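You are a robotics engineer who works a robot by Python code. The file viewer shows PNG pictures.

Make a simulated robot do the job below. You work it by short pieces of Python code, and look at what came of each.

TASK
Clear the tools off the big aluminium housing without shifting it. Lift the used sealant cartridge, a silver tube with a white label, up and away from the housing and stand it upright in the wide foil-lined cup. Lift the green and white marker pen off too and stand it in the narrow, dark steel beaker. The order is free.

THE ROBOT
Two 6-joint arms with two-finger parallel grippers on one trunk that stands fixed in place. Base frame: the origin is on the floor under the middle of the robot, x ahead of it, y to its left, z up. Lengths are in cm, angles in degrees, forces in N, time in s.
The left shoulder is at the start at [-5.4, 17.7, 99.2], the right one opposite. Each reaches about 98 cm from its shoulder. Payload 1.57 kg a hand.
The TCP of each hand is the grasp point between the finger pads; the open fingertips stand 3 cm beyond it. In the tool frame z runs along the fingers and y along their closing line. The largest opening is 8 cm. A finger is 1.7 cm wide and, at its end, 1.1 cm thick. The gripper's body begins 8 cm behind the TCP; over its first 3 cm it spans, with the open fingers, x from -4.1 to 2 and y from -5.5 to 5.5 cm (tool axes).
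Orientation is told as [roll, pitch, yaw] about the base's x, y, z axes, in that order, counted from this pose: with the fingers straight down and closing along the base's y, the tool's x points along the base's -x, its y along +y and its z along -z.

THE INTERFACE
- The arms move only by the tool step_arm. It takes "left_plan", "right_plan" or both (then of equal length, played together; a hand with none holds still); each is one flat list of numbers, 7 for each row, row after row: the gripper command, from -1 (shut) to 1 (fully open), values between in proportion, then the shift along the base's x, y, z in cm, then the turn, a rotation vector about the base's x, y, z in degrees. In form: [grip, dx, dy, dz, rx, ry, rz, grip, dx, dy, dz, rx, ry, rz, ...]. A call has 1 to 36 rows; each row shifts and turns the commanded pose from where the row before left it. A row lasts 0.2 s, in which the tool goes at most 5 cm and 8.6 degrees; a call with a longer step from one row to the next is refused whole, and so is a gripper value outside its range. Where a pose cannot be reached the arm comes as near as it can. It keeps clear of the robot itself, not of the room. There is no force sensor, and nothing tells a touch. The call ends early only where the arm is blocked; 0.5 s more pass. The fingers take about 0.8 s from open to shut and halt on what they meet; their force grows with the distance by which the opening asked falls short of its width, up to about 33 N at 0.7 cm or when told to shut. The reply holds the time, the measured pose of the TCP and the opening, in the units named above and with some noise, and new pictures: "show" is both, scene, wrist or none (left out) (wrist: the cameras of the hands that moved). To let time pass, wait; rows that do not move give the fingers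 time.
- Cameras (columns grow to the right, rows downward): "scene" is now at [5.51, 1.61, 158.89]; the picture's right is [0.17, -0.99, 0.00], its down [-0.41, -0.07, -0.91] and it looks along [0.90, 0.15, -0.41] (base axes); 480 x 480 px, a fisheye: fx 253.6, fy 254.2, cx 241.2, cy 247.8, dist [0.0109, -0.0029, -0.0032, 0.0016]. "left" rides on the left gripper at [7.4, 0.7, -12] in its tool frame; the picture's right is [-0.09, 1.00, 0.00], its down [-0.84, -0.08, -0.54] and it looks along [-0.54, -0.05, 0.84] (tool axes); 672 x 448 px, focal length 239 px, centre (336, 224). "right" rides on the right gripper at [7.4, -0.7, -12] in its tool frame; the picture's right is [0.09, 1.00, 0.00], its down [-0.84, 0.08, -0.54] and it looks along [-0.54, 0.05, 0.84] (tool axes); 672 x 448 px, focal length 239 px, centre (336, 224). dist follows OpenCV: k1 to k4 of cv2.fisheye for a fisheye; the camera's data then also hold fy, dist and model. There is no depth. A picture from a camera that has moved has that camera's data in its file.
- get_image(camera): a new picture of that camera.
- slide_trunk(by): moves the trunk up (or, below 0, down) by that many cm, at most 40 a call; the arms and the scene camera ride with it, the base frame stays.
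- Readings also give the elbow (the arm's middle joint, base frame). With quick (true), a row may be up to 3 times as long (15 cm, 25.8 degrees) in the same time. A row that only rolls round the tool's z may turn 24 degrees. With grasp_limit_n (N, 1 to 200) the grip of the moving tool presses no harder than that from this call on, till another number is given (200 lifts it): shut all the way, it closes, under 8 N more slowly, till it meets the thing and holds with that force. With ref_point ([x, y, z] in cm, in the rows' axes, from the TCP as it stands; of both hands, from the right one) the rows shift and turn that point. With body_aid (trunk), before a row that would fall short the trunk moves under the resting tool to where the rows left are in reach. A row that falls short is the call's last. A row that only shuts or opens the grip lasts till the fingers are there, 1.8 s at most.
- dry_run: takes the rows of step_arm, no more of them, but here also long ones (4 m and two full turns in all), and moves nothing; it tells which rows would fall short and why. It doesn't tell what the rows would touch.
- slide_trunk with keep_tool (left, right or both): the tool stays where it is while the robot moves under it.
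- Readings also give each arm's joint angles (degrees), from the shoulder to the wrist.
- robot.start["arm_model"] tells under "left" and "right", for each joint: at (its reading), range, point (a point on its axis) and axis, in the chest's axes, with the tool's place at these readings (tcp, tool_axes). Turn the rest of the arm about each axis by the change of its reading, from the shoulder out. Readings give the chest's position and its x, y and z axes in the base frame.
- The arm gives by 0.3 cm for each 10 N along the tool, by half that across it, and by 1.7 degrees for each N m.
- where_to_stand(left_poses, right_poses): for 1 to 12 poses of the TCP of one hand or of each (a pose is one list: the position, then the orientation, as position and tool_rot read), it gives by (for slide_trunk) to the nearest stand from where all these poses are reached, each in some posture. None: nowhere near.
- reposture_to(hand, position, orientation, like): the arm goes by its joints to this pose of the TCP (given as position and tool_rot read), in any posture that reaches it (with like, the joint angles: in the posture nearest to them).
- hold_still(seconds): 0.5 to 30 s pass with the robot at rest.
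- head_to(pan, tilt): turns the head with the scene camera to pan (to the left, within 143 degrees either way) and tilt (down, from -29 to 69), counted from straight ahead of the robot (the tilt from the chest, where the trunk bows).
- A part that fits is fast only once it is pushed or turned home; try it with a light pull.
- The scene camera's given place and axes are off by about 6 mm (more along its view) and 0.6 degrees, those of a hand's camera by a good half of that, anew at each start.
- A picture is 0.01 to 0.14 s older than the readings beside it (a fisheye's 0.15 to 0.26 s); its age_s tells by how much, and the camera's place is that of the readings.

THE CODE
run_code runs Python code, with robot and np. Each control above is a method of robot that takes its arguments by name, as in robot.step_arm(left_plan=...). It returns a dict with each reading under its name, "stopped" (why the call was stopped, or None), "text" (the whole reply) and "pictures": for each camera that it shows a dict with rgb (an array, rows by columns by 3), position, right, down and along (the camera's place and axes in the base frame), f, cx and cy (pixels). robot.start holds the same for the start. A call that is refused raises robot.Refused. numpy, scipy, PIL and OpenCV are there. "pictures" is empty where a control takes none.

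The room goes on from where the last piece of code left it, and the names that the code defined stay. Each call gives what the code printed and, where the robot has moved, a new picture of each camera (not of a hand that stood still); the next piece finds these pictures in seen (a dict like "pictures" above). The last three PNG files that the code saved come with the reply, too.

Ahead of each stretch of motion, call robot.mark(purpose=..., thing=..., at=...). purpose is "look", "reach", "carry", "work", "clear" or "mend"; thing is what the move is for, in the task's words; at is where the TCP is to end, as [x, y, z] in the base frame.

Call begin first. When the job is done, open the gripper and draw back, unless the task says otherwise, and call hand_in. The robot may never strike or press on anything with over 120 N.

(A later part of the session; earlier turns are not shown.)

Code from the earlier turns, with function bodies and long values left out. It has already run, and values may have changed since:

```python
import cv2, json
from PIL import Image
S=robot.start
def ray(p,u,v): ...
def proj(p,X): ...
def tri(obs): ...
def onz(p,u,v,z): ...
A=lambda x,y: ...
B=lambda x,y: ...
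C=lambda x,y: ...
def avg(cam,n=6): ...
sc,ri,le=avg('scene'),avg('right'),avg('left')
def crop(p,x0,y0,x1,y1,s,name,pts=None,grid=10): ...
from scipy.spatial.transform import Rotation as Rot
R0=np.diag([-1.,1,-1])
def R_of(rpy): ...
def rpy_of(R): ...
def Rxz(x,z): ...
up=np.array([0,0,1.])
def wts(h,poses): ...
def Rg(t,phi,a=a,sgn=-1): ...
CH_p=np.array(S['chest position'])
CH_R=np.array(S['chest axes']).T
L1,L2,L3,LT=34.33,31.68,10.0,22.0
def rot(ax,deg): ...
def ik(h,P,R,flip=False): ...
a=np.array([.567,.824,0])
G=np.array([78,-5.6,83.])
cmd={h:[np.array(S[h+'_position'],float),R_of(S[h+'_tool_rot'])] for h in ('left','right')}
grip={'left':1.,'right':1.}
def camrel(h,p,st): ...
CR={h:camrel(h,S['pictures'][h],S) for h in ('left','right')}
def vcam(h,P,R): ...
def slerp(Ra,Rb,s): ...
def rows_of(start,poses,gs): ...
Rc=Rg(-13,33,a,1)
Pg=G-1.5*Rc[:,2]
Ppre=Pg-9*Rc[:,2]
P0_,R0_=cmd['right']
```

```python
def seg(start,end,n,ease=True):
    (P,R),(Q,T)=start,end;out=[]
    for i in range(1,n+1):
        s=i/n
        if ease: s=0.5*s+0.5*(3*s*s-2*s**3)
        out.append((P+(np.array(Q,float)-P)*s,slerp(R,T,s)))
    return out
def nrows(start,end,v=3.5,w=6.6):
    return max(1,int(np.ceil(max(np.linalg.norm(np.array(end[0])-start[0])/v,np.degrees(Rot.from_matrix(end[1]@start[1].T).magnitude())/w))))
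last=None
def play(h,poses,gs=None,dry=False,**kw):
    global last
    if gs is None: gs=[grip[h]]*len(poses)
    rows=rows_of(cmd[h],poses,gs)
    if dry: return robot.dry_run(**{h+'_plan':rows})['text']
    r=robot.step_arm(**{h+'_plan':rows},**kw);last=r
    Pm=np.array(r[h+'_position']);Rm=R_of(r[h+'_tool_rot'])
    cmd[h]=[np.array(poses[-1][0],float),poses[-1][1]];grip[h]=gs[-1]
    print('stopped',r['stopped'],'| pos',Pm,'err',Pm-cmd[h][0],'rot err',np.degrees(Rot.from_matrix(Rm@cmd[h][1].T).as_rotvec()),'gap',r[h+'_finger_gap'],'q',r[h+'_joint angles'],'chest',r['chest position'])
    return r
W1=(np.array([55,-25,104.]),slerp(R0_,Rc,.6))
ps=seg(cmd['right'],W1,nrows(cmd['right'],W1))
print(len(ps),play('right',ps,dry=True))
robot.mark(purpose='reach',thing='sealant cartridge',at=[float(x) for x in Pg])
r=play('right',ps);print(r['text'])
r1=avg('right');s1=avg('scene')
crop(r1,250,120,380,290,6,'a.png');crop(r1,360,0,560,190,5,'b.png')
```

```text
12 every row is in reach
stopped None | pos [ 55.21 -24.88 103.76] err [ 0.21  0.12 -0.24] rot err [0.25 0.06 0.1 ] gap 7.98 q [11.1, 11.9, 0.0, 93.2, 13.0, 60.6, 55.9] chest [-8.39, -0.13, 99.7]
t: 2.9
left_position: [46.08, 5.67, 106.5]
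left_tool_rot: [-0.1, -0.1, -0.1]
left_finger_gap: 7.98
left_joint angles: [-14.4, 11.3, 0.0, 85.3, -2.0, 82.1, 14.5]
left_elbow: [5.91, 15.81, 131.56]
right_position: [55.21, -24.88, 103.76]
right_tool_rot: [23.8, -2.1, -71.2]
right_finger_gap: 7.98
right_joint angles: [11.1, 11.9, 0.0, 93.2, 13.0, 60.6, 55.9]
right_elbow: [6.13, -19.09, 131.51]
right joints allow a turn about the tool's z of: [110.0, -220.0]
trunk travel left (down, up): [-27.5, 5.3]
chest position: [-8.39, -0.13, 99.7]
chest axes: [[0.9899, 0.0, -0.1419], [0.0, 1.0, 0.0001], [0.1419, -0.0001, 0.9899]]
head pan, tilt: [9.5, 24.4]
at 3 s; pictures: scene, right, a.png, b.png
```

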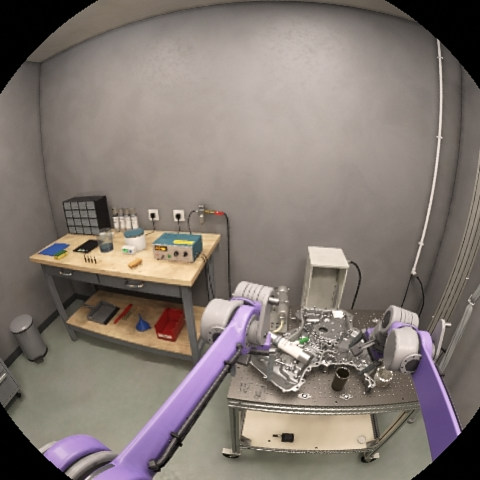

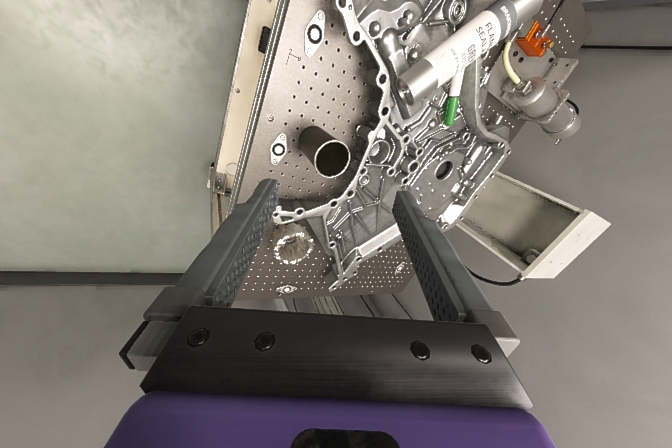

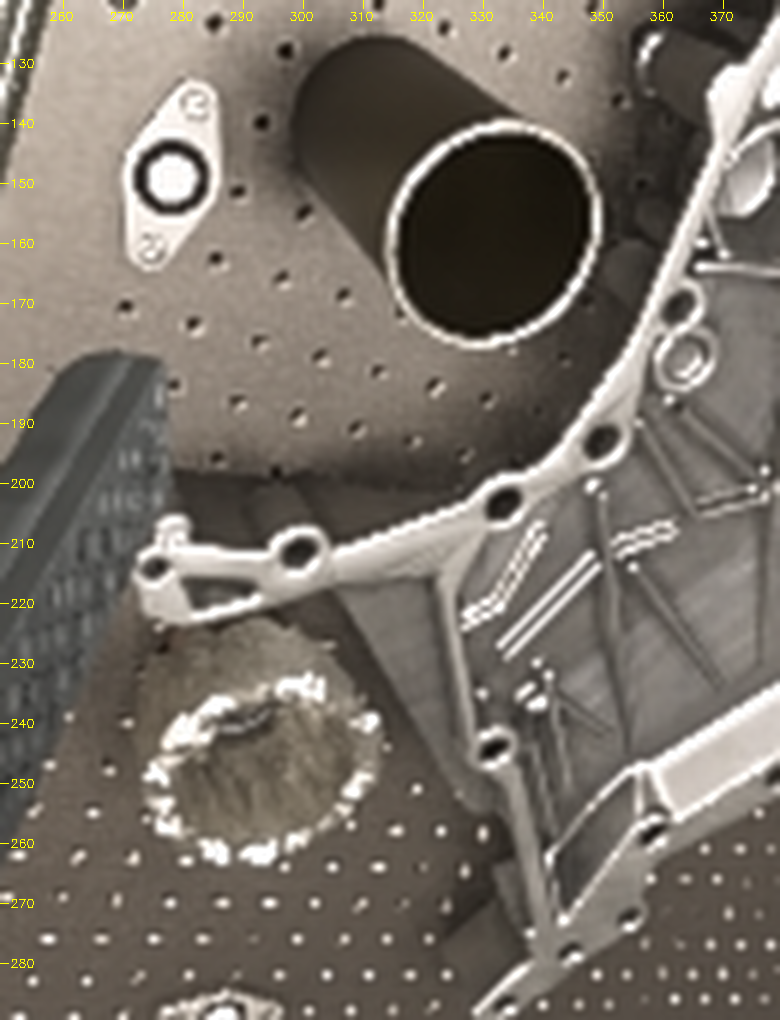

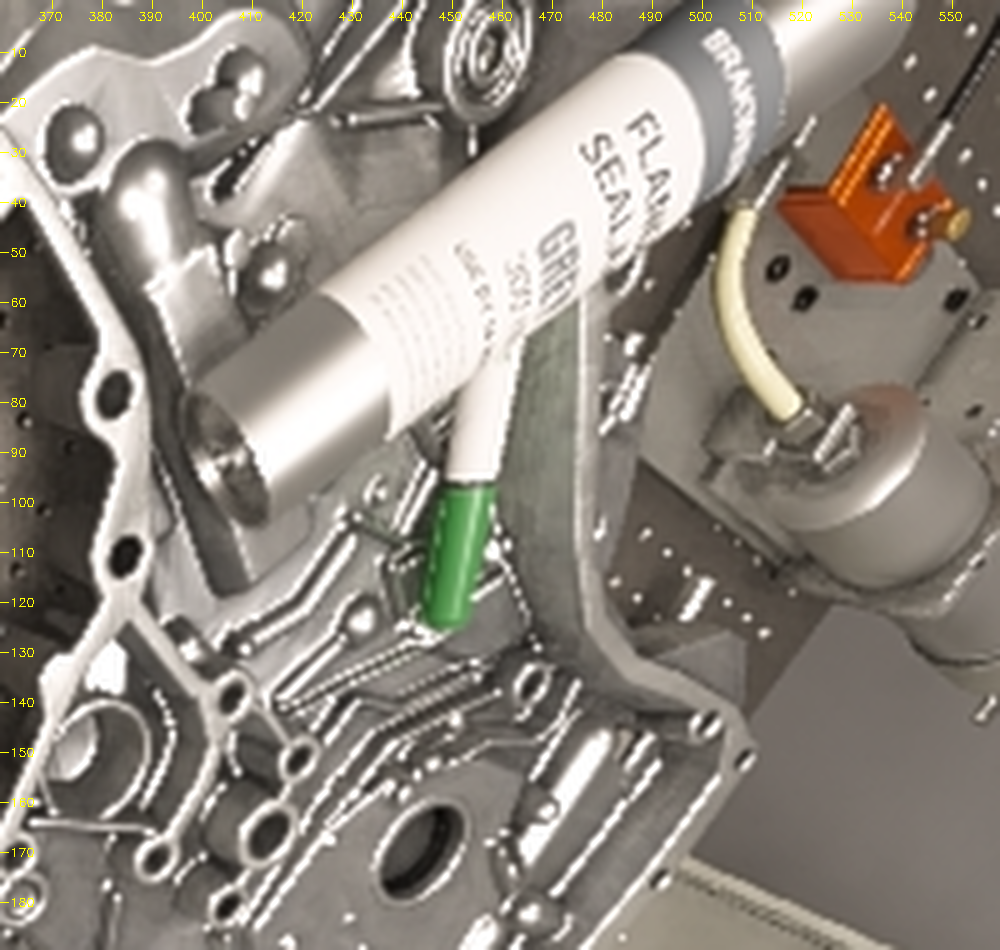

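```python
def cc(x0,y0,s): return lambda x,y:(x0+(x+.5)/s-.5,y0+(y+.5)/s-.5)
a1=cc(250,120,6);b1=cc(360,0,5);B0=cc(200,150,4);C0=cc(50,170,4);A0=cc(220,260,5);A2=cc(320,355,14);A3=cc(255,315,14)
views={'ri':ri,'r1':r1,'le':le,'sc':sc};camof={'ri':'right','r1':'right','le':'left','sc':'scene'}
F={
'flm':{'ri':B0(603,134),'r1':a1(171,177),'le':C0(493,156),'sc':A2(367,580)},
'fll':{'ri':B0(890,160),'r1':(314.5,35),'le':C0(802,131),'sc':A0(422,679)},
'flr':{'ri':B0(46,272),'r1':a1(226,1013),'le':C0(62,376),'sc':A0(952,551)},
'h1':{'ri':B0(447,246),'r1':a1(300,551),'le':C0(333,304),'sc':A2(664,323)},
'h2':{'ri':B0(492,337),'r1':a1(503,503),'le':C0(439,386),'sc':A2(540,166)},
'h3':{'ri':B0(534,372),'r1':a1(602,440),'le':C0(507,414),'sc':A2(436,110)},
'h4':{'ri':B0(609,384),'r1':a1(680,305),'le':C0(590,414),'sc':A2(292,98)},
'h5':{'ri':B0(333,379),'r1':a1(494,747),'le':C0(320,448),'sc':A2(796,68)},
'h6':{'ri':B0(287,485),'r1':a1(653,828),'le':C0(355,552)},
'h7':{'ri':B0(425,177),'r1':a1(153,566),'le':C0(262,242)},
'h8':{'ri':B0(778,380),'r1':b1(124,556),'sc':A3(868,683)},
'h9':{'r1':b1(114,395),'sc':A3(752,752)},
'big':{'ri':B0(643,601),'r1':b1(419,853),'sc':A3(955,207)},
'g1':{'ri':B0(622,461),'r1':b1(156,858)},'g2':{'ri':B0(719,462),'r1':b1(233,698)},'g3':{'ri':B0(647,516),'r1':b1(265,832)},
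'g4':{'ri':B0(691,513),'r1':b1(299,756)},'g5':{'ri':B0(598,513),'r1':b1(228,906)},
'boss':{'r1':b1(487,50),'le':(321.6,272.2)},
}
for k,o in F.items(): print(k,tri([(views[v],*uv) for v,uv in o.items()]),tri([(views[v],*uv) for v,uv in o.items() if v in('ri','r1')]) if 'ri' in o else '')
crop(r1,290,0,400,70,8,'a.png');crop(ri,250,185,390,245,8,'b.png');crop(le,65,210,220,280,8,'c.png')
```

```text
flm (array([ 59.21, -28.74,  76.2 ]), [0.33, 0.12, 0.26, 0.58]) (array([ 59.07, -28.84,  75.97]), [0.11, 0.11])
fll (array([ 59.27, -12.7 ,  76.19]), [0.29, 0.15, 0.2, 0.47]) (array([ 59.1 , -12.81,  76.22]), [0.16, 0.16])
flr (array([ 71.27, -60.96,  76.  ]), [0.43, 0.09, 0.18, 0.58]) (array([ 71.38, -61.3 ,  75.45]), [0.22, 0.22])
h1 (array([ 64.42, -36.75,  80.83]), [0.37, 0.13, 0.3, 0.68]) (array([ 64.18, -36.8 ,  80.81]), [0.15, 0.15])
h2 (array([ 70.08, -34.01,  80.93]), [0.39, 0.13, 0.27, 0.74]) (array([ 69.8 , -34.04,  80.9 ]), [0.15, 0.15])
h3 (array([ 72.47, -31.39,  80.76]), [0.4, 0.11, 0.22, 0.67]) (array([ 72.24, -31.46,  80.69]), [0.17, 0.17])
h4 (array([ 72.91, -26.94,  80.75]), [0.36, 0.06, 0.23, 0.64]) (array([ 72.93, -26.96,  80.4 ]), [0.15, 0.15])
h5 (array([ 74.08, -43.12,  80.66]), [0.36, 0.12, 0.22, 0.66]) (array([ 73.78, -43.1 ,  80.69]), [0.14, 0.14])
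h6 (array([ 82.97, -46.41,  80.22]), [0.14, 0.18, 0.08]) (array([ 82.53, -46.23,  80.66]), [0.12, 0.12])
h7 (array([ 60.4 , -38.12,  80.48]), [0.16, 0.14, 0.08]) (array([ 60.27, -38.07,  80.7 ]), [0.13, 0.13])
h8 (array([ 71.74, -17.11,  80.76]), [0.38, 0.15, 0.52]) (array([ 71.59, -17.15,  80.54]), [0.12, 0.12])
h9 (array([ 68.82, -13.64,  81.35]), [0.31, 0.31]) 
big (array([ 94.21, -21.77,  78.91]), [0.62, 0.13, 0.61]) (array([ 92.68, -21.89,  79.75]), [0.27, 0.27])
g1 (array([ 78.48, -25.45,  80.84]), [0.15, 0.15]) (array([ 78.48, -25.45,  80.84]), [0.15, 0.15])
g2 (array([ 77.97, -19.48,  80.94]), [0.18, 0.18]) (array([ 77.97, -19.48,  80.94]), [0.18, 0.18])
g3 (array([ 82.95, -23.21,  80.82]), [0.07, 0.07]) (array([ 82.95, -23.21,  80.82]), [0.07, 0.07])
g4 (array([ 82.85, -20.3 ,  80.45]), [0.11, 0.11]) (array([ 82.85, -20.3 ,  80.45]), [0.11, 0.11])
g5 (array([ 83.29, -26.33,  80.62]), [0.16, 0.16]) (array([ 83.29, -26.33,  80.62]), [0.16, 0.16])
boss (array([77.89, -0.55, 77.66]), [0.08, 0.08])
at 3 s; pictures: a.png, b.png, c.png
```

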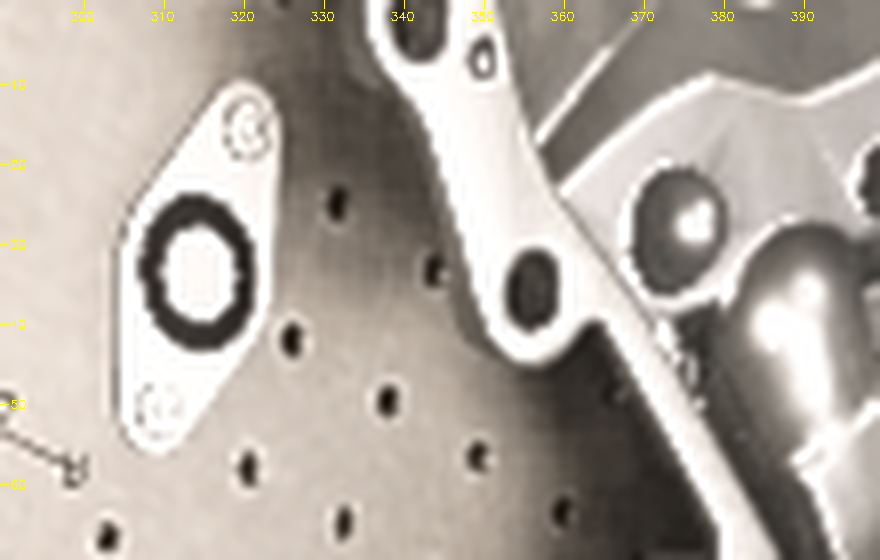

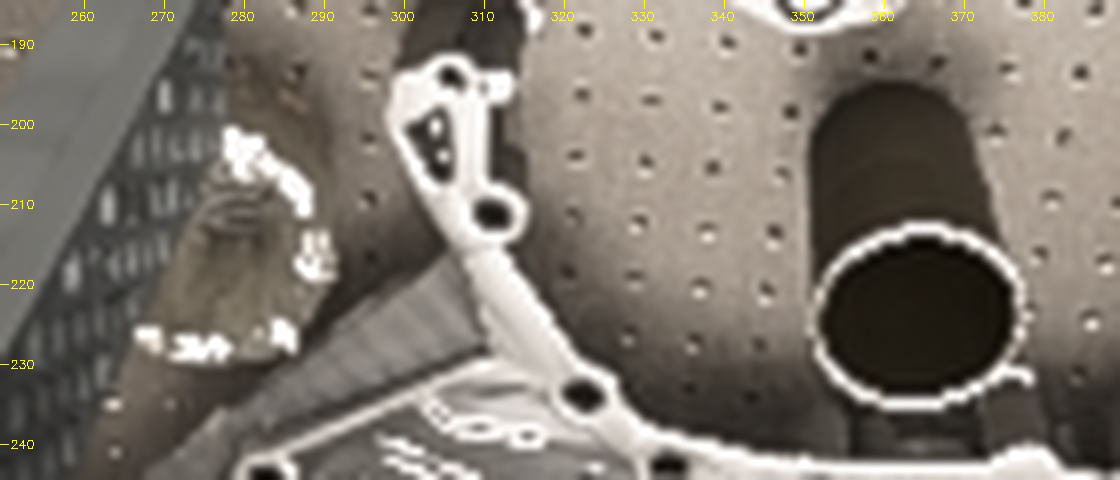

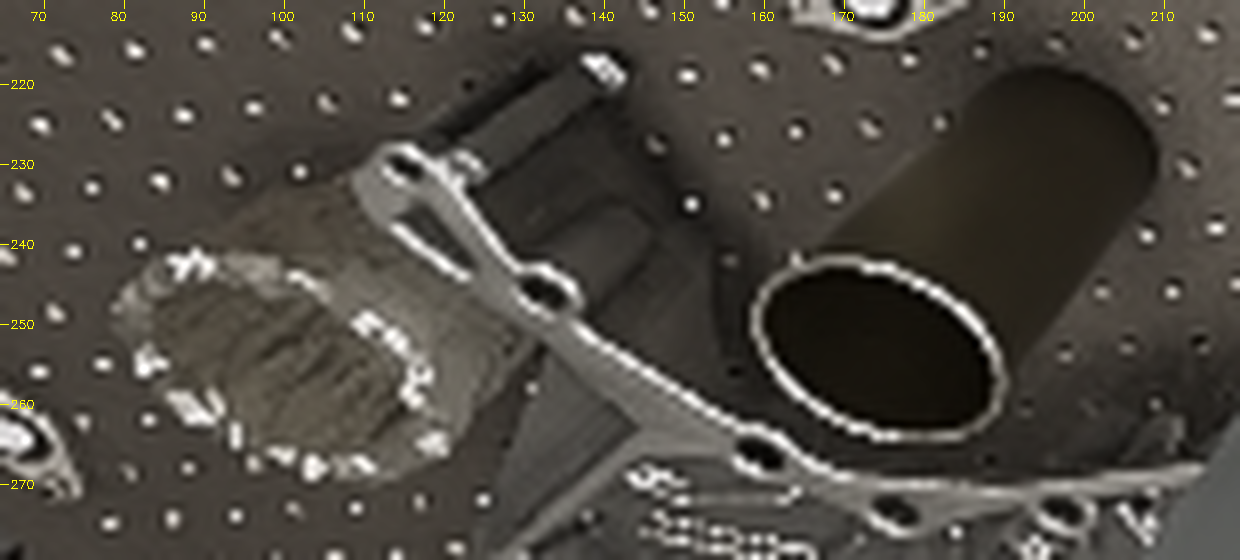

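```python
from scipy.optimize import least_squares
F['fll']['r1']=cc(290,0,8)(198,272)
F['h10']={'r1':cc(290,0,8)(532,289),'ri':B0(925,260),'sc':A0(412,603)}
cams=['right','left','scene']
def corr(p,d):
    M=np.c_[p['right'],p['down'],p['along']]
    U,_,Vt=np.linalg.svd(M);M=U@Vt
    W=M@Rot.from_rotvec(np.radians(d[3:6])).as_matrix()
    q=dict(p);q['position']=np.array(p['position'])+M@d[:3];q['right'],q['down'],q['along']=W.T;return q
def BA():
    global D,V,XF
    vn=list(views);fn=list(F)
    X0=np.concatenate([tri([(views[v],*uv) for v,uv in F[k].items()])[0] for k in fn])
    def un(x):
        D={c:x[6*i:6*i+6] for i,c in enumerate(cams)};E={v:x[18+6*i:24+6*i] for i,v in enumerate(vn)}
        return D,E,x[18+6*len(vn):].reshape(-1,3)
    def res(x):
        D,E,X=un(x);r=[]
        V={v:corr(views[v],D[camof[v]]+E[v]) for v in vn}
        for k,Xk in zip(fn,X):
            for v,uv in F[k].items(): r+=list((proj(V[v],Xk)-uv)/0.4)
        for c in cams:
            s=.35 if c=='scene' else .2
            r+=list(D[c]/s)
        for v in vn: r+=list(E[v]/.05)
        zs=[X[fn.index(k)][2] for k in ('h1','h2','h3','h4','h5','h7','h8','h9','h10')];r+=list((np.array(zs)-np.mean(zs))/.1)
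        zs=[X[fn.index(k)][2] for k in ('flm','fll','flr')];r+=list((np.array(zs)-np.mean(zs))/.05)
        return np.array(r)
    o=least_squares(res,np.r_[np.zeros(18+6*len(vn)),X0],loss='soft_l1')
    D,E,X=un(o.x);V={v:corr(views[v],D[camof[v]]+E[v]) for v in vn};XF=dict(zip(fn,X))
    print('cost',o.cost,len(o.fun));print(D);print(E)
    for k in fn: print(k,XF[k],{v:(proj(V[v],XF[k])-uv).round(1).tolist() for v,uv in F[k].items()})
BA()
def fitcircle(obs,c0):
    def res(x):
        r=[]
        for v,pts in obs.items():
            for uv in pts:
                o,d=ray(V[v],*uv);X=o+d*(x[2]-o[2])/d[2];r.append(np.hypot(*(X[:2]-x[:2]))-x[3])
        return r
    o=least_squares(res,c0);return o.x,np.std(o.fun)
b2=cc(250,185,8);c2=cc(65,210,8)
cupobs={'r1':[a1(*p) for p in ((155,775),(168,822),(215,851),(260,853),(310,835),(355,790),(372,720),(305,688),(255,692),(210,712),(180,735))],
'le':[c2(*p) for p in ((125,305),(148,362),(195,405),(240,440),(312,466),(360,466),(430,442),(417,380),(370,325),(300,280),(250,265),(190,263))],
'ri':[b2(*p) for p in ((242,150),(293,188),(315,255),(283,335),(200,348),(150,335))],
'sc':[A2(*p) for p in ((818,198),(885,178),(963,207),(993,237),(1012,273),(993,330),(938,355),(885,352),(848,335),(800,270))]}
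print('cup',fitcircle(cupobs,[66,-44,82,3]))
beakobs={'r1':[a1(*p) for p in ((390,255),(410,180),(505,125),(575,150),(598,215),(565,300),(475,345),(415,315))],
'le':[c2(*p) for p in ((757,320),(790,275),(850,262),(950,300),(1000,380),(940,436),(850,422),(780,372))],
'ri':[b2(*p) for p in ((817,320),(850,252),(920,230),(990,252),(1020,310),(985,378),(905,403),(840,375))]}
print('beaker',fitcircle(beakobs,[64,-26,85,2.4]))
```

```text
cost 11.59663583886545 176
{'right': array([-0.03, -0.07,  0.03, -0.17, -0.17, -0.07]), 'left': array([-0.07,  0.  , -0.15,  0.02, -0.07, -0.  ]), 'scene': array([ 0.02,  0.23, -0.04, -0.3 ,  0.15,  0.12])}
{'ri': array([-0.  ,  0.01, -0.01, -0.01,  0.  , -0.01]), 'r1': array([-0.  , -0.01,  0.01,  0.  , -0.01,  0.01]), 'le': array([-0.  ,  0.  , -0.01,  0.  , -0.  , -0.  ]), 'sc': array([ 0.,  0., -0., -0.,  0.,  0.])}
flm [ 59.1  -28.98  75.91] {'ri': [0.1, -0.1], 'r1': [0.2, -0.0], 'le': [-0.2, -0.0], 'sc': [-0.1, 0.0]}
fll [ 59.15 -12.84  75.92] {'ri': [0.1, -0.2], 'r1': [-0.0, 0.1], 'le': [0.1, -0.0], 'sc': [-0.1, -0.2]}
flr [ 71.06 -61.22  75.92] {'ri': [0.1, 0.1], 'r1': [-0.6, 0.4], 'le': [0.3, -0.1], 'sc': [-0.0, -0.3]}
h1 [ 64.28 -36.99  80.62] {'ri': [-0.1, 0.1], 'r1': [-0.0, -0.3], 'le': [-0.2, 0.2], 'sc': [-0.1, 0.2]}
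h2 [ 69.96 -34.27  80.68] {'ri': [-0.2, 0.1], 'r1': [0.0, -0.1], 'le': [0.1, 0.0], 'sc': [-0.1, 0.3]}
h3 [ 72.28 -31.62  80.64] {'ri': [0.1, 0.2], 'r1': [-0.2, -0.0], 'le': [0.1, 0.0], 'sc': [0.3, 0.0]}
h4 [ 72.72 -27.12  80.64] {'ri': [0.3, 0.1], 'r1': [-0.4, 0.4], 'le': [0.2, 0.1], 'sc': [-0.2, 0.0]}
h5 [ 73.85 -43.29  80.61] {'ri': [0.0, -0.0], 'r1': [0.1, -0.0], 'le': [-0.1, -0.0], 'sc': [-0.1, -0.0]}
h6 [ 82.88 -46.57  80.33] {'ri': [-0.2, -0.2], 'r1': [0.3, -0.3], 'le': [-0.2, 0.0]}
h7 [ 60.31 -38.23  80.63] {'ri': [-0.0, 0.1], 'r1': [0.1, -0.1], 'le': [-0.1, -0.1]}
h8 [ 71.51 -17.31  80.61] {'ri': [0.3, -0.0], 'r1': [-0.0, 0.1], 'sc': [0.1, -0.1]}
h9 [ 68.77 -13.82  80.64] {'r1': [-0.0, 0.0], 'sc': [-0.1, -0.1]}
big [ 93.37 -22.02  79.25] {'ri': [-0.0, 0.6], 'r1': [-0.2, -0.2], 'sc': [0.2, 0.0]}
g1 [ 78.64 -25.61  80.65] {'ri': [-0.0, 0.0], 'r1': [-0.0, -0.0]}
g2 [ 78.18 -19.61  80.71] {'ri': [-0.0, 0.3], 'r1': [-0.1, -0.1]}
g3 [ 83.11 -23.37  80.6 ] {'ri': [-0.0, -0.4], 'r1': [0.2, 0.1]}
g4 [ 83.05 -20.45  80.21] {'ri': [-0.0, -0.2], 'r1': [0.1, 0.1]}
g5 [ 83.5  -26.51  80.42] {'ri': [0.0, 0.1], 'r1': [-0.0, -0.0]}
boss [77.84 -0.73 77.58] {'r1': [0.0, 0.0], 'le': [-0.0, -0.1]}
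h10 [ 62.71 -11.41  80.65] {'r1': [0.2, -0.1], 'ri': [-0.3, -0.2], 'sc': [0.1, 0.1]}
cup (array([ 65.97, -44.9 ,  80.79,   3.38]), np.float64(0.11268512359347387))
beaker (array([ 64.17, -25.96,  84.39,   2.62]), np.float64(0.042163044007086974))
at 3 s; pictures: none, as the robot has not moved
```

```python
l3=cc(245,255,10)
def fitcyl(obs,p0,p1,r0,fixr=None):
    p0=np.array(p0,float);p1=np.array(p1,float);ax=(p1-p0)/np.linalg.norm(p1-p0)
    e1=np.cross(ax,[0.3,0.1,1] if abs(ax[2])<.8 else [1,0,0]);e1/=np.linalg.norm(e1);e2=np.cross(ax,e1)
    def un(x): return p0+x[0]*e1+x[1]*e2,p1+x[2]*e1+x[3]*e2,(x[4] if fixr is None else fixr)
    def res(x):
        A_,B_,r=un(x);u=(B_-A_)/np.linalg.norm(B_-A_);out=[]
        for p,pts in obs:
            for uv in pts:
                o,d=ray(p,*uv);m=np.cross(d,u);m/=np.linalg.norm(m)
                out.append((abs((A_-o)@m)-r)/np.linalg.norm((A_+B_)/2-o)*240)
        return out
    o=least_squares(res,[0,0,0,0,r0],loss='soft_l1',f_scale=.5);print('res px',o.fun.round(1));return un(o.x)
def along(p,uv,A_,u):
    o,d=ray(p,*uv);s=np.linalg.lstsq(np.c_[u,-d],o-A_,rcond=None)[0];return round(s[0],2)
cyl=[(V['r1'],[b1(*p) for p in ((205,372),(325,291),(470,168),(622,55),(275,518),(390,440),(540,325),(700,205),(790,130),(860,75))]),
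(V['le'],[l3(*p) for p in ((235,112),(340,160),(540,243),(740,325),(840,365),(245,352),(500,458),(580,490),(670,525),(935,602))]),
(V['sc'],[A3(*p) for p in ((325,447),(450,525),(590,610),(720,685),(375,305),(480,370),(690,490))])]
CA,CB,CRad=fitcyl(cyl,[73,-14,83],[84,3,83],2.5);u=(CB-CA)/np.linalg.norm(CB-CA)
print(CA,CB,CRad,u,'base',along(V['r1'],b1(229,455),CA,u),'top',along(V['le'],l3(975,510),CA,u))
def overlay(p,x0,y0,x1,y1,s,name,curves):
    im=cv2.resize(p['rgb'][y0:y1,x0:x1],None,fx=s,fy=s,interpolation=cv2.INTER_LANCZOS4).copy()
    for cu in curves:
        pts=np.array([(proj(p,X)-[x0,y0]+.5)*s for X in cu]).round().astype(np.int32)
        cv2.polylines(im,[pts],False,(255,0,0),1)
    Image.fromarray(im).save(name)
def circ(c,ax,r,n=40):
    ax=np.array(ax,float);e1=np.cross(ax,[0.3,0.1,1] if abs(ax[2])<.8 else [1,0,0]);e1/=np.linalg.norm(e1);e2=np.cross(ax,e1)
    return [np.array(c)+r*(np.cos(t)*e1+np.sin(t)*e2) for t in np.linspace(0,2*np.pi,n)]
s0=along(V['r1'],b1(229,455),CA,u)
cur=[circ(CA+u*(s0+k),u,CRad) for k in (0,10,21.5)]+[circ([64.17,-25.96,z],up,2.62) for z in (75.6,84.39)]+[circ([65.97,-44.9,z],up,3.38) for z in (75.6,80.8)]
overlay(V['r1'],260,0,560,280,4,'a.png',cur);overlay(V['le'],70,205,370,325,5,'b.png',cur)
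print('holes',tri([(V['r1'],*a1(261,122)),(V['ri'],*B0(561,188))]),tri([(V['r1'],*a1(238,191)),(V['ri'],*B0(569,162))]))
```

```text
res px [ 0.6 -0.7  0.5 -0.  -0.5  0.6  0.4  0.6 -0.2 -0.4  0.5  0.  -0.1 -0.1 -0.1 -0.5  0.1  0.2  0.3 -1.9 -0.3 -0.2 -0.2 -0.3  0.  -0.1 -0. ]
[ 72.53 -13.7   82.07] [83.73  3.18 83.  ] 2.2162415228347894 [0.55 0.83 0.05] base -0.16 top 20.48
holes (array([ 66.01, -29.69,  65.82]), [1.58, 1.58]) (array([ 63.08, -30.25,  70.67]), [0.29, 0.29])
at 3 s; pictures: a.png, b.png
```

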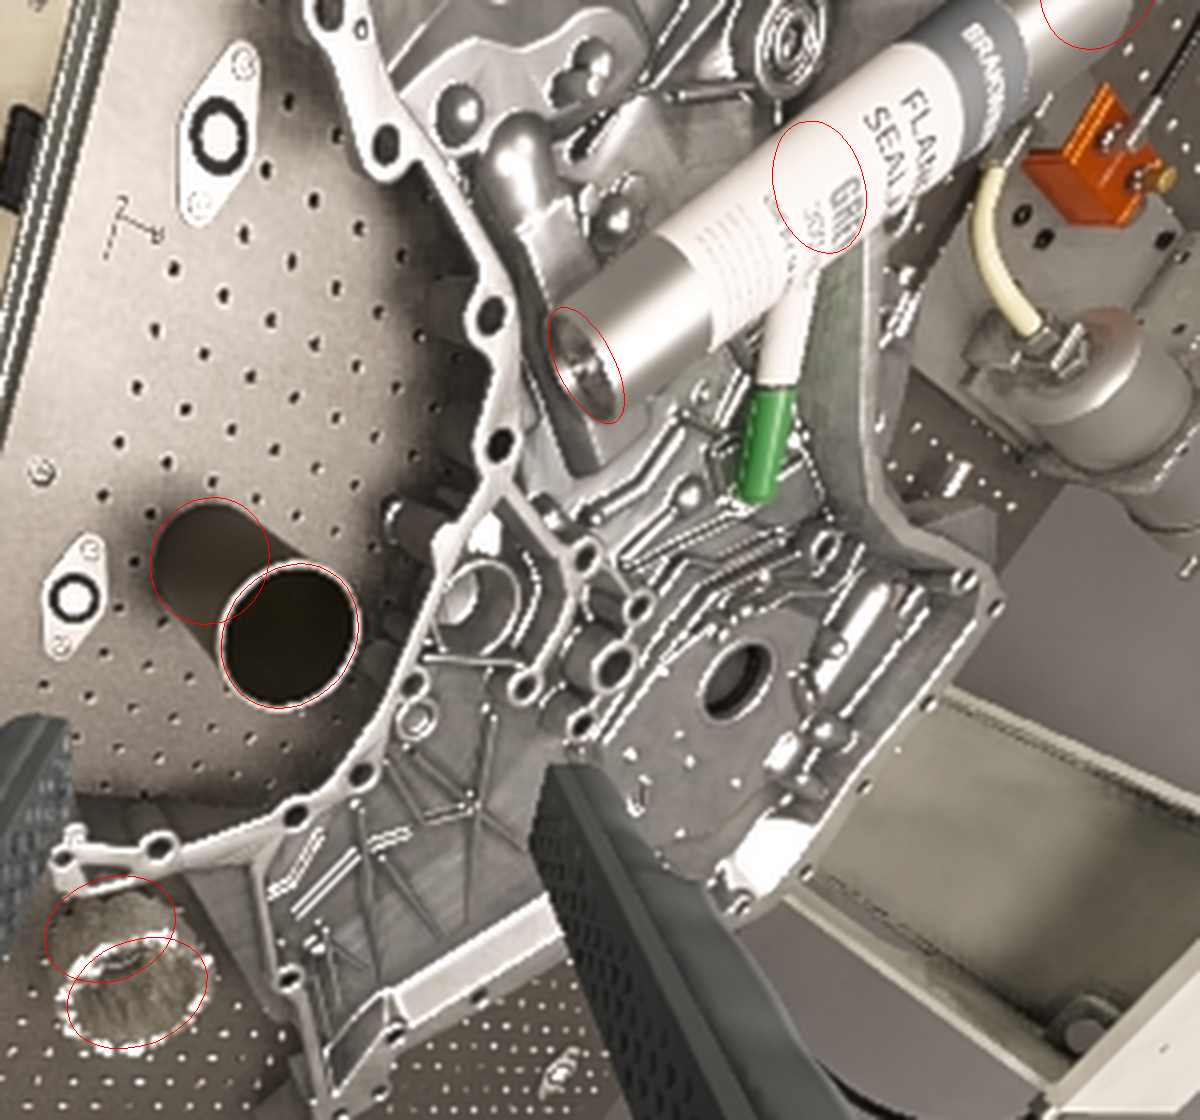

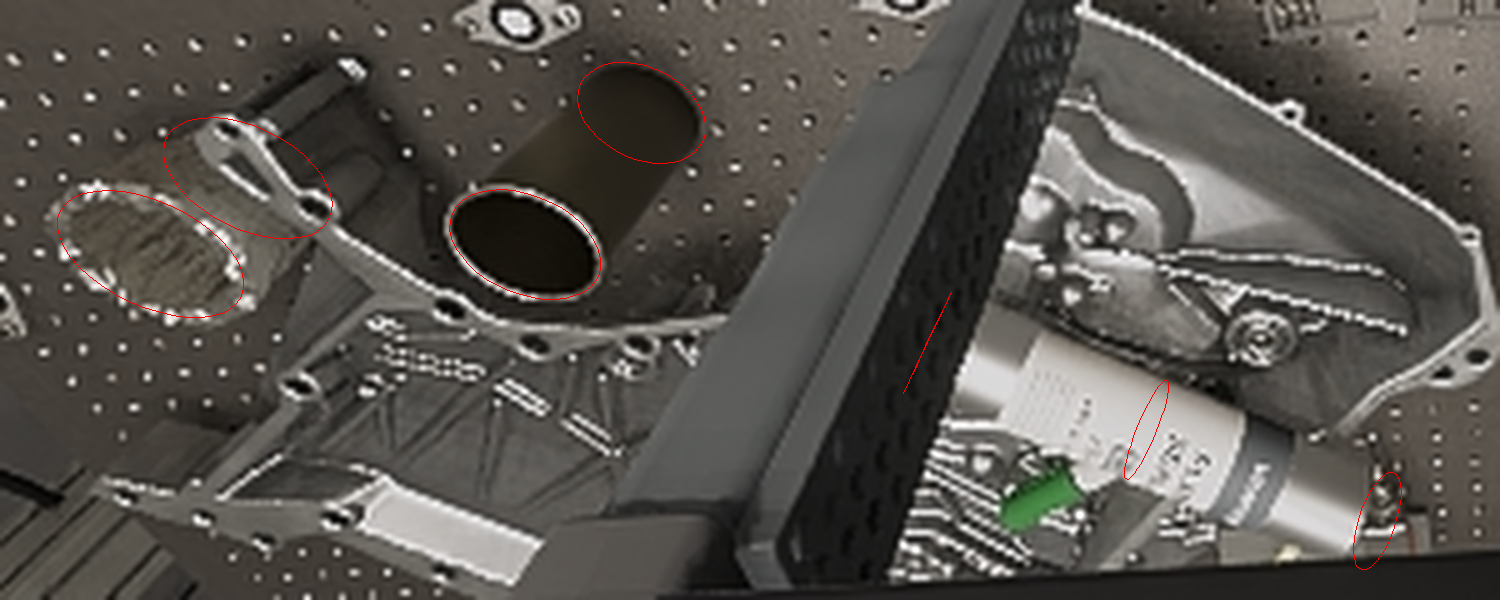

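```python
base=CA+u*s0
def Rcart(t,phi,u):
    n=np.cross(u,up);n/=np.linalg.norm(n);w=np.cross(n,u);tt,pp=np.radians([t,phi])
    return Rxz(u,np.cos(tt)*(-np.cos(pp)*w+np.sin(pp)*n)-np.sin(tt)*u)
G=base+10*u
for t,phi in ((-10,30),(-12,26),(-10,25),(-15,22),(-8,30)):
    R=Rcart(t,phi,u);print(t,phi,ik('right',G-1.2*R[:,2],R))
Rc=Rcart(-12,27,u);Pg=G-1.2*Rc[:,2];Ppre=Pg-8.5*Rc[:,2]
ps=seg(cmd['right'],(Ppre,Rc),nrows(cmd['right'],(Ppre,Rc),3.0))
print(G,Pg,Ppre,len(ps),play('right',ps+seg((Ppre,Rc),(Pg,Rc),4),dry=True))
robot.mark(purpose='reach',thing='sealant cartridge',at=[float(x) for x in Pg])
r=play('right',ps)
r2=avg('right');s2=avg('scene')
r2c=corr(r2,D['right'])
overlay(r2c,200,0,480,300,4,'a.png',[circ(base+u*k,u,CRad) for k in (0,10,20.6)])
```

```text
-10 30 (array([-11.7,  61.1,  96.7, -16.4,  52.4, 139.3]), np.float64(62.8))
-12 26 (array([-10.4,  62. ,  94.6, -10.1,  53.3, 135.3]), np.float64(63.4))
-10 25 (array([-10.7,  64.3,  91.6, -11.1,  55.5, 136.3]), np.float64(64.1))
-15 22 (array([ -8.9,  62.8,  93.1,  -2.9,  54. , 130.7]), np.float64(63.7))
-8 30 (array([-12.2,  62.5,  95. , -18.3,  54.1, 140.8]), np.float64(63.4))
[77.97 -5.51 82.52] [77.36 -5.46 83.55] [73.05 -5.13 90.87] 10 every row is in reach
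stopped None | pos [72.92 -5.16 90.64] err [-0.13 -0.03 -0.23] rot err [-0.18  0.07 -0.21] gap 7.98 q [-11.7, 46.8, 0.0, 96.6, -12.2, 53.0, 137.5] chest [-8.41, -0.13, 99.7]
at 5 s; pictures: scene, right, a.png
```

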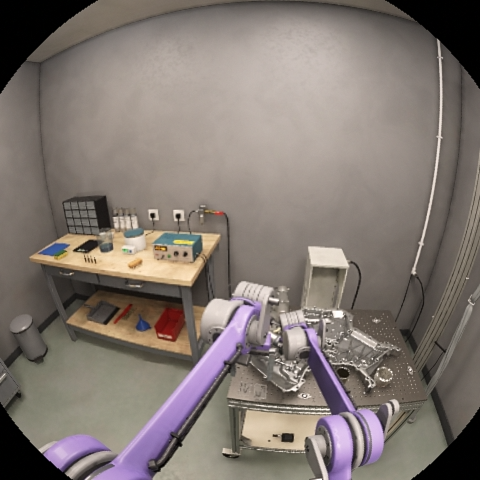

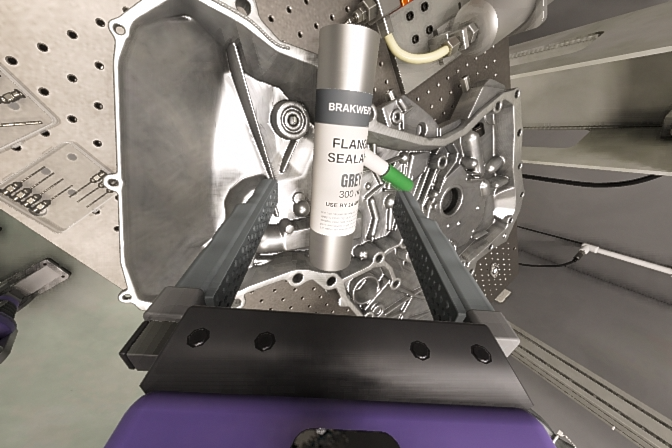

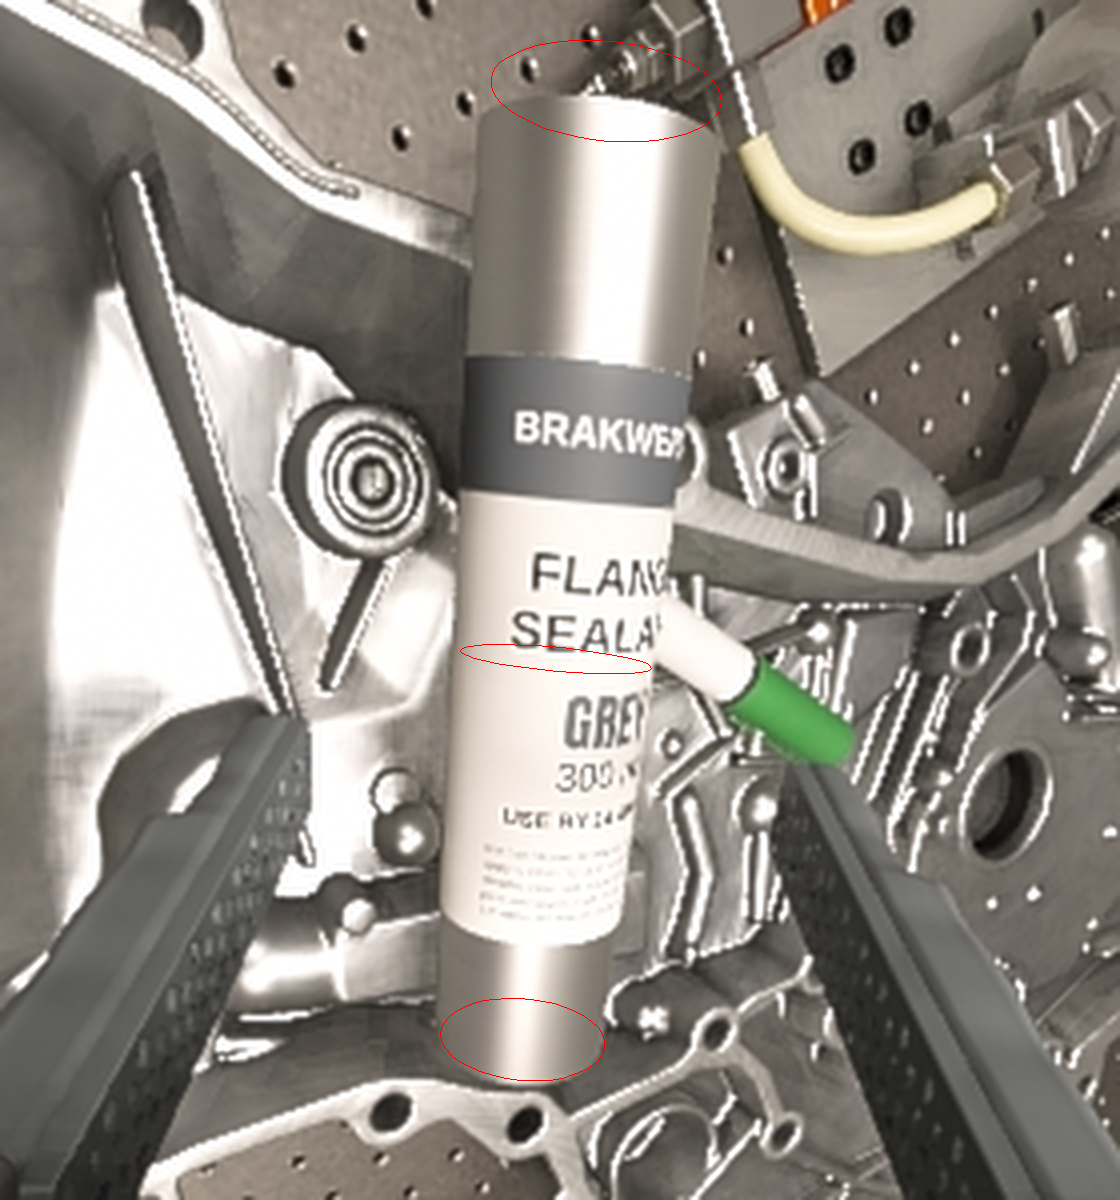

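```python
e2=cc(200,0,4)
for k in XF: print(k,((proj(r2c,XF[k])-[200,0]+.5)*4).round())
```

```text
flm [ 354. 1455.]
fll [  54. 1214.]
flr [ 820. 1542.]
h1 [ 608. 1541.]
h2 [ 691. 1407.]
h3 [ 711. 1331.]
h4 [ 677. 1259.]
h5 [ 825. 1435.]
h6 [ 971. 1326.]
h7 [ 544. 1630.]
h8 [ 528. 1111.]
h9 [ 395. 1098.]
big [1004.  799.]
g1 [ 783. 1125.]
g2 [ 719. 1023.]
g3 [ 853. 1004.]
g4 [821. 944.]
g5 [ 878. 1052.]
boss [374. 473.]
h10 [ 148. 1197.]
at 5 s; pictures: none, as the robot has not moved
```

```python
views['r2']=r2;camof['r2']='right'
for k,p in {'h8':(525,1124),'h9':(392,1111),'big':(1003,805),'g1':(783,1135),'g2':(716,1033),'boss':(372,481)}.items(): F[k]['r2']=e2(*p)
F['dome']={'r2':e2(405,832),'r1':b1(268,265)}
F['pen_tip']={'r2':e2(843,750),'r1':b1(441,625),'le':l3(262,542),'ri':B0(770,548)}
F['pen_mid']={'r2':e2(748,688),'r1':b1(470,485),'le':l3(400,462),'ri':B0(840,530)}
BA()
cyl=[(V['r1'],cyl[0][1]),(V['le'],cyl[1][1]),(V['r2'],[e2(*p) for p in ((478,130),(465,360),(460,490),(448,750),(441,910),(719,140),(691,378),(676,505),(641,780),(622,925))])]
CA,CB,CRad=fitcyl(cyl,[73,-14,83],[84,3,83],2.3);u=(CB-CA)/np.linalg.norm(CB-CA)
s0=along(V['r1'],b1(229,455),CA,u);base=CA+u*s0
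print(CA,CB,CRad,u,'base',base,'top',along(V['le'],l3(975,510),base,u))
overlay(V['r2'],200,0,480,300,4,'a.png',[circ(base+u*k,u,CRad) for k in (0,10,19.8)])
print('cup',fitcircle(cupobs,[66,-44,82,3]),'beaker',fitcircle(beakobs,[64,-26,85,2.4]))
```

```text
cost 23.291562812568948 214
{'right': array([-0.05, -0.07, -0.02, -0.24, -0.09, -0.08]), 'left': array([-0.21,  0.06, -0.15,  0.01, -0.12, -0.04]), 'scene': array([ 0.14,  0.29,  0.1 , -0.28,  0.14,  0.08])}
{'ri': array([ 0.01,  0.01, -0.  , -0.02,  0.  , -0.01]), 'r1': array([-0.01,  0.  , -0.02, -0.  , -0.01,  0.02]), 'le': array([-0.01,  0.  , -0.01,  0.  , -0.01, -0.  ]), 'sc': array([ 0.,  0.,  0., -0.,  0.,  0.]), 'r2': array([-0.  , -0.02,  0.02,  0.01,  0.  , -0.02])}
flm [ 59.01 -28.93  76.28] {'ri': [0.1, -0.1], 'r1': [0.1, -0.0], 'le': [-0.2, -0.0], 'sc': [-0.1, -0.0]}
fll [ 59.05 -12.91  76.29] {'ri': [0.0, -0.2], 'r1': [-0.0, 0.1], 'le': [0.1, 0.0], 'sc': [-0.1, -0.3]}
flr [ 70.9  -60.97  76.29] {'ri': [-0.0, 0.2], 'r1': [-0.7, 0.4], 'le': [0.4, -0.2], 'sc': [-0.1, -0.3]}
h1 [ 64.15 -36.88  80.97] {'ri': [-0.0, 0.1], 'r1': [-0.1, -0.2], 'le': [-0.2, 0.2], 'sc': [-0.1, 0.2]}
h2 [ 69.79 -34.17  81.03] {'ri': [-0.2, 0.1], 'r1': [-0.0, -0.0], 'le': [0.1, 0.0], 'sc': [-0.1, 0.3]}
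h3 [ 72.09 -31.54  81.  ] {'ri': [0.1, 0.2], 'r1': [-0.2, 0.0], 'le': [0.1, 0.0], 'sc': [0.3, 0.0]}
h4 [ 72.52 -27.07  81.  ] {'ri': [0.3, 0.1], 'r1': [-0.4, 0.4], 'le': [0.2, 0.1], 'sc': [-0.2, 0.0]}
h5 [ 73.65 -43.14  80.97] {'ri': [0.1, 0.0], 'r1': [0.0, -0.0], 'le': [-0.1, 0.0], 'sc': [-0.1, -0.0]}
h6 [ 82.63 -46.39  80.69] {'ri': [-0.1, -0.1], 'r1': [0.2, -0.3], 'le': [-0.1, 0.0]}
h7 [ 60.21 -38.11  80.98] {'ri': [0.1, 0.1], 'r1': [0.0, -0.0], 'le': [-0.1, -0.1]}
h8 [ 71.22 -17.34  81.03] {'ri': [0.4, -0.2], 'r1': [-0.2, -0.1], 'sc': [0.2, -0.0], 'r2': [0.3, -0.1]}
h9 [ 68.53 -13.87  81.03] {'r1': [-0.2, -0.2], 'sc': [-0.0, -0.0], 'r2': [0.2, -0.0]}
big [ 93.03 -21.98  79.58] {'ri': [-0.0, 0.4], 'r1': [-0.4, -0.4], 'sc': [0.2, 0.1], 'r2': [0.2, -0.0]}
g1 [ 78.32 -25.57  81.1 ] {'ri': [0.1, -0.0], 'r1': [-0.1, 0.0], 'r2': [0.0, -0.0]}
g2 [ 77.86 -19.61  81.1 ] {'ri': [0.1, 0.0], 'r1': [-0.4, -0.2], 'r2': [0.3, -0.0]}
g3 [ 82.85 -23.35  80.97] {'ri': [-0.0, -0.5], 'r1': [0.2, 0.1]}
g4 [ 82.77 -20.45  80.6 ] {'ri': [-0.0, -0.3], 'r1': [0.2, 0.1]}
g5 [ 83.24 -26.47  80.78] {'ri': [0.0, 0.0], 'r1': [-0.0, -0.0]}
boss [77.62 -0.85 77.89] {'r1': [-0.1, -0.1], 'le': [0.1, -0.1], 'r2': [0.2, 0.0]}
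h10 [ 62.57 -11.49  81.02] {'r1': [0.2, -0.1], 'ri': [-0.3, -0.2], 'sc': [0.2, 0.1]}
dome [73.35 -8.57 78.57] {'r2': [-0.4, -0.0], 'r1': [0.3, 0.5]}
pen_tip [ 86.23 -14.45  80.37] {'r2': [-0.6, -0.0], 'r1': [0.6, 0.4], 'le': [-0.1, -0.3], 'ri': [-0.1, 1.0]}
pen_mid [ 83.69 -10.44  80.46] {'r2': [-0.9, -0.0], 'r1': [0.5, 0.1], 'le': [-0.0, 0.1], 'ri': [-0.4, 0.1]}
res px [ 0.1 -1.3 -0.3 -0.9 -0.7  0.4  0.3  0.5 -0.2 -0.4  0.2 -0.3 -0.4 -0.4 -0.3 -0.9 -0.3 -0.2 -0.2 -2.4 -0.1  0.4  0.2  0.3  0.2 -0.1  0.2  0.4  0.2 -0.1]
[ 72.38 -13.6   82.44] [83.39  3.39 83.6 ] 2.2698657204189985 [0.54 0.84 0.06] base [ 72.2  -13.88  82.42] top 20.38
cup (array([ 65.83, -44.75,  81.13,   3.36]), np.float64(0.1080711357906875)) beaker (array([ 64.05, -25.93,  84.69,   2.61]), np.float64(0.04058387001524227))
at 5 s; pictures: a.png
```

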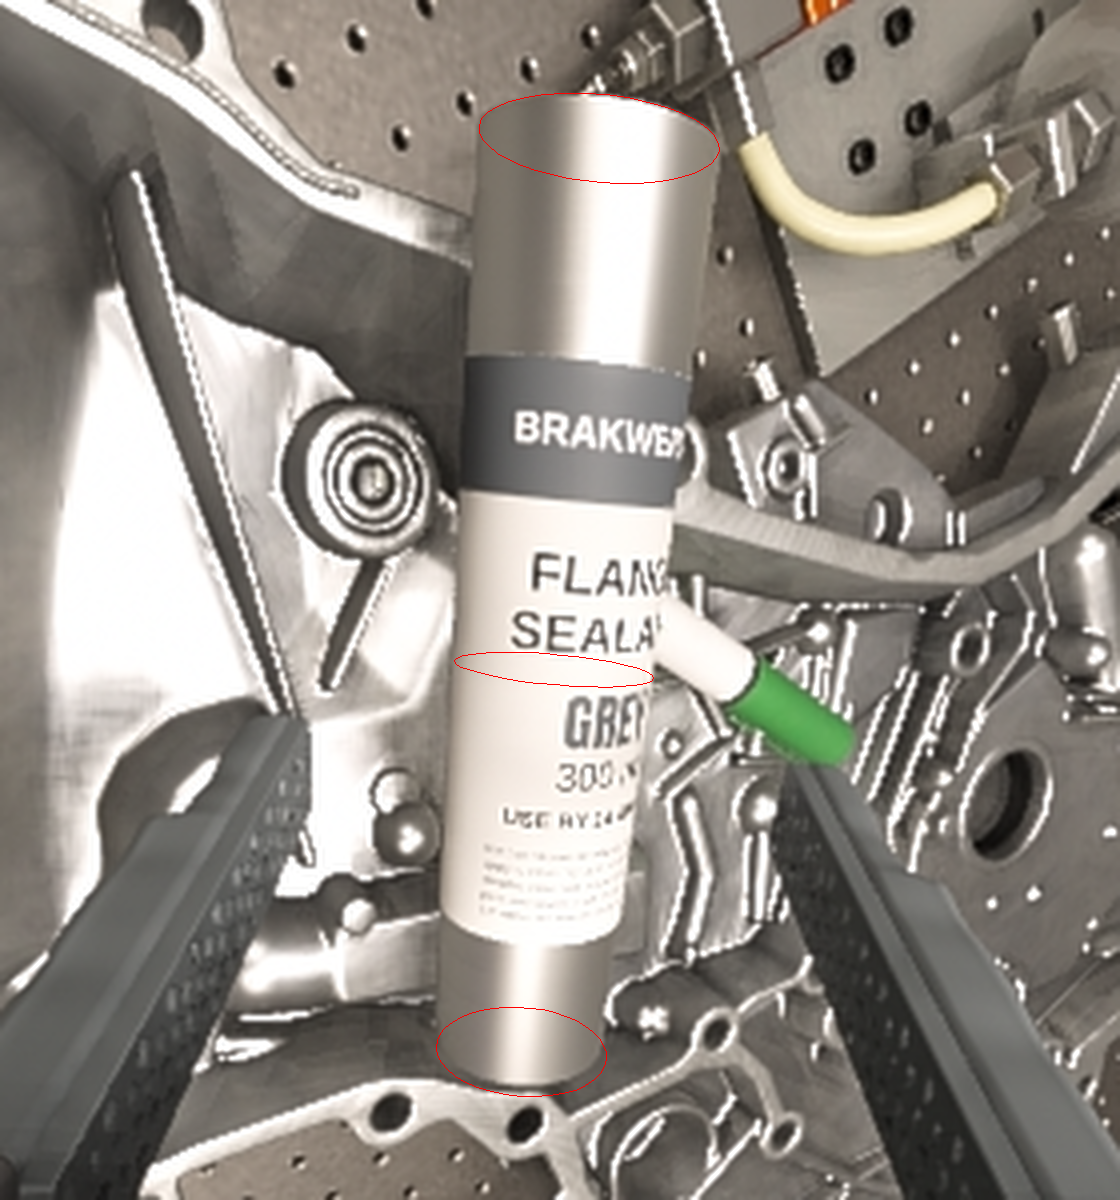

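```python
base=base+0.15*u
G=base+9.9*u
Rc=Rcart(-12,27,u);Pg=G-1.2*Rc[:,2]+np.array([0.05,0,0.2])
ps=seg(cmd['right'],(Pg,Rc),6)
gs=[.85,.7,.6,.6,.6,.6]
print(G,Pg,ik('right',Pg,Rc),play('right',ps,gs,dry=True))
robot.mark(purpose='reach',thing='sealant cartridge',at=[float(x) for x in Pg])
r=play('right',ps,gs)
Rm=R_of(r['right_tool_rot']);print('axis point in tool',Rm.T@(G-np.array(r['right_position'])),Rm.T@u)
r3=avg('right',2)
overlay(corr(r3,D['right']),180,0,500,330,3,'a.png',[circ(base+u*k,u,CRad) for k in (0,9.9,19.7)])
```

```text
[77.66 -5.46 82.99] [77.09 -5.43 84.22] (array([-10.5,  59.8,  96.1, -10.2,  52.1, 134.9]), np.float64(62.7)) every row is in reach
stopped None | pos [77.04 -5.5  84.16] err [-0.05 -0.07 -0.06] rot err [-0.15  0.01 -0.45] gap 6.39 q [-10.5, 59.6, 0.0, 96.4, -10.5, 52.1, 135.4] chest [-8.39, -0.12, 99.7]
axis point in tool [ 0.04 -0.1   1.32] [ 0.98 -0.01  0.2 ]
at 7 s; pictures: scene, right, a.png
```

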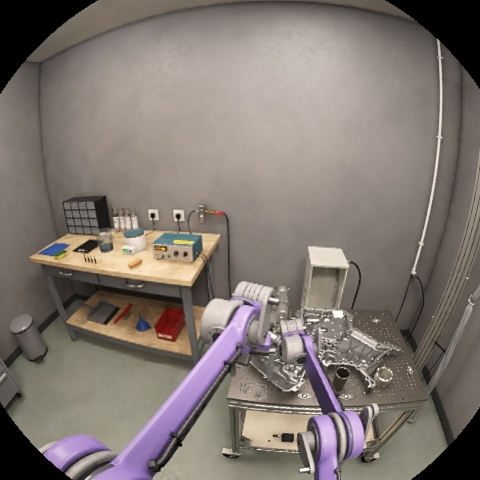

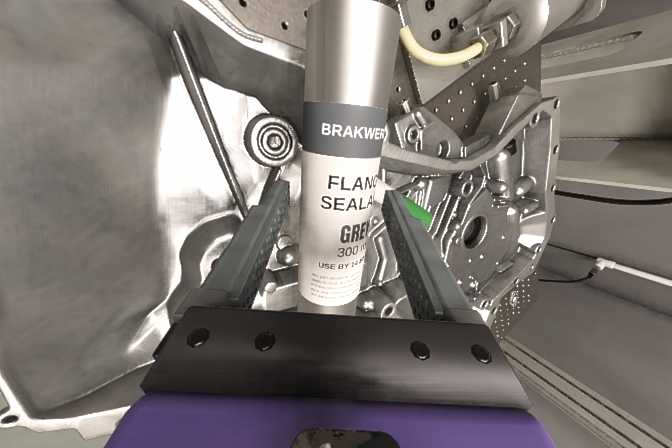

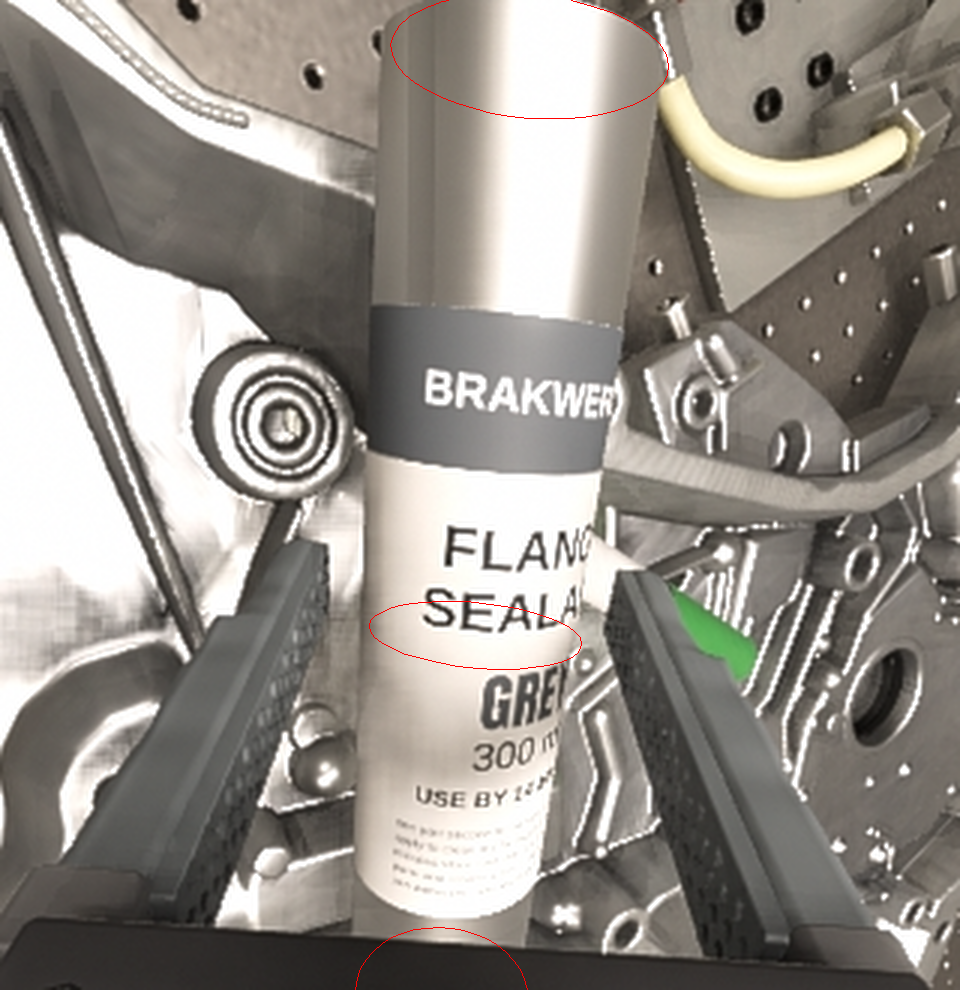

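```python
r=play('right',[tuple(cmd['right'])],[-1.],grasp_limit_n=25)
r4=avg('right',3);st4=r
overlay(corr(r4,D['right']),180,0,500,330,3,'a.png',[circ(base+u*k,u,CRad) for k in (0,9.9,19.7)])
```

```text
stopped None | pos [77.1  -5.31 84.14] err [ 0.01  0.12 -0.08] rot err [-0.06 -0.04  0.25] gap 4.47 q [-10.5, 59.5, 0.0, 96.5, -10.2, 52.0, 134.7] chest [-8.39, -0.12, 99.69]
at 8 s; pictures: scene, right, a.png
```

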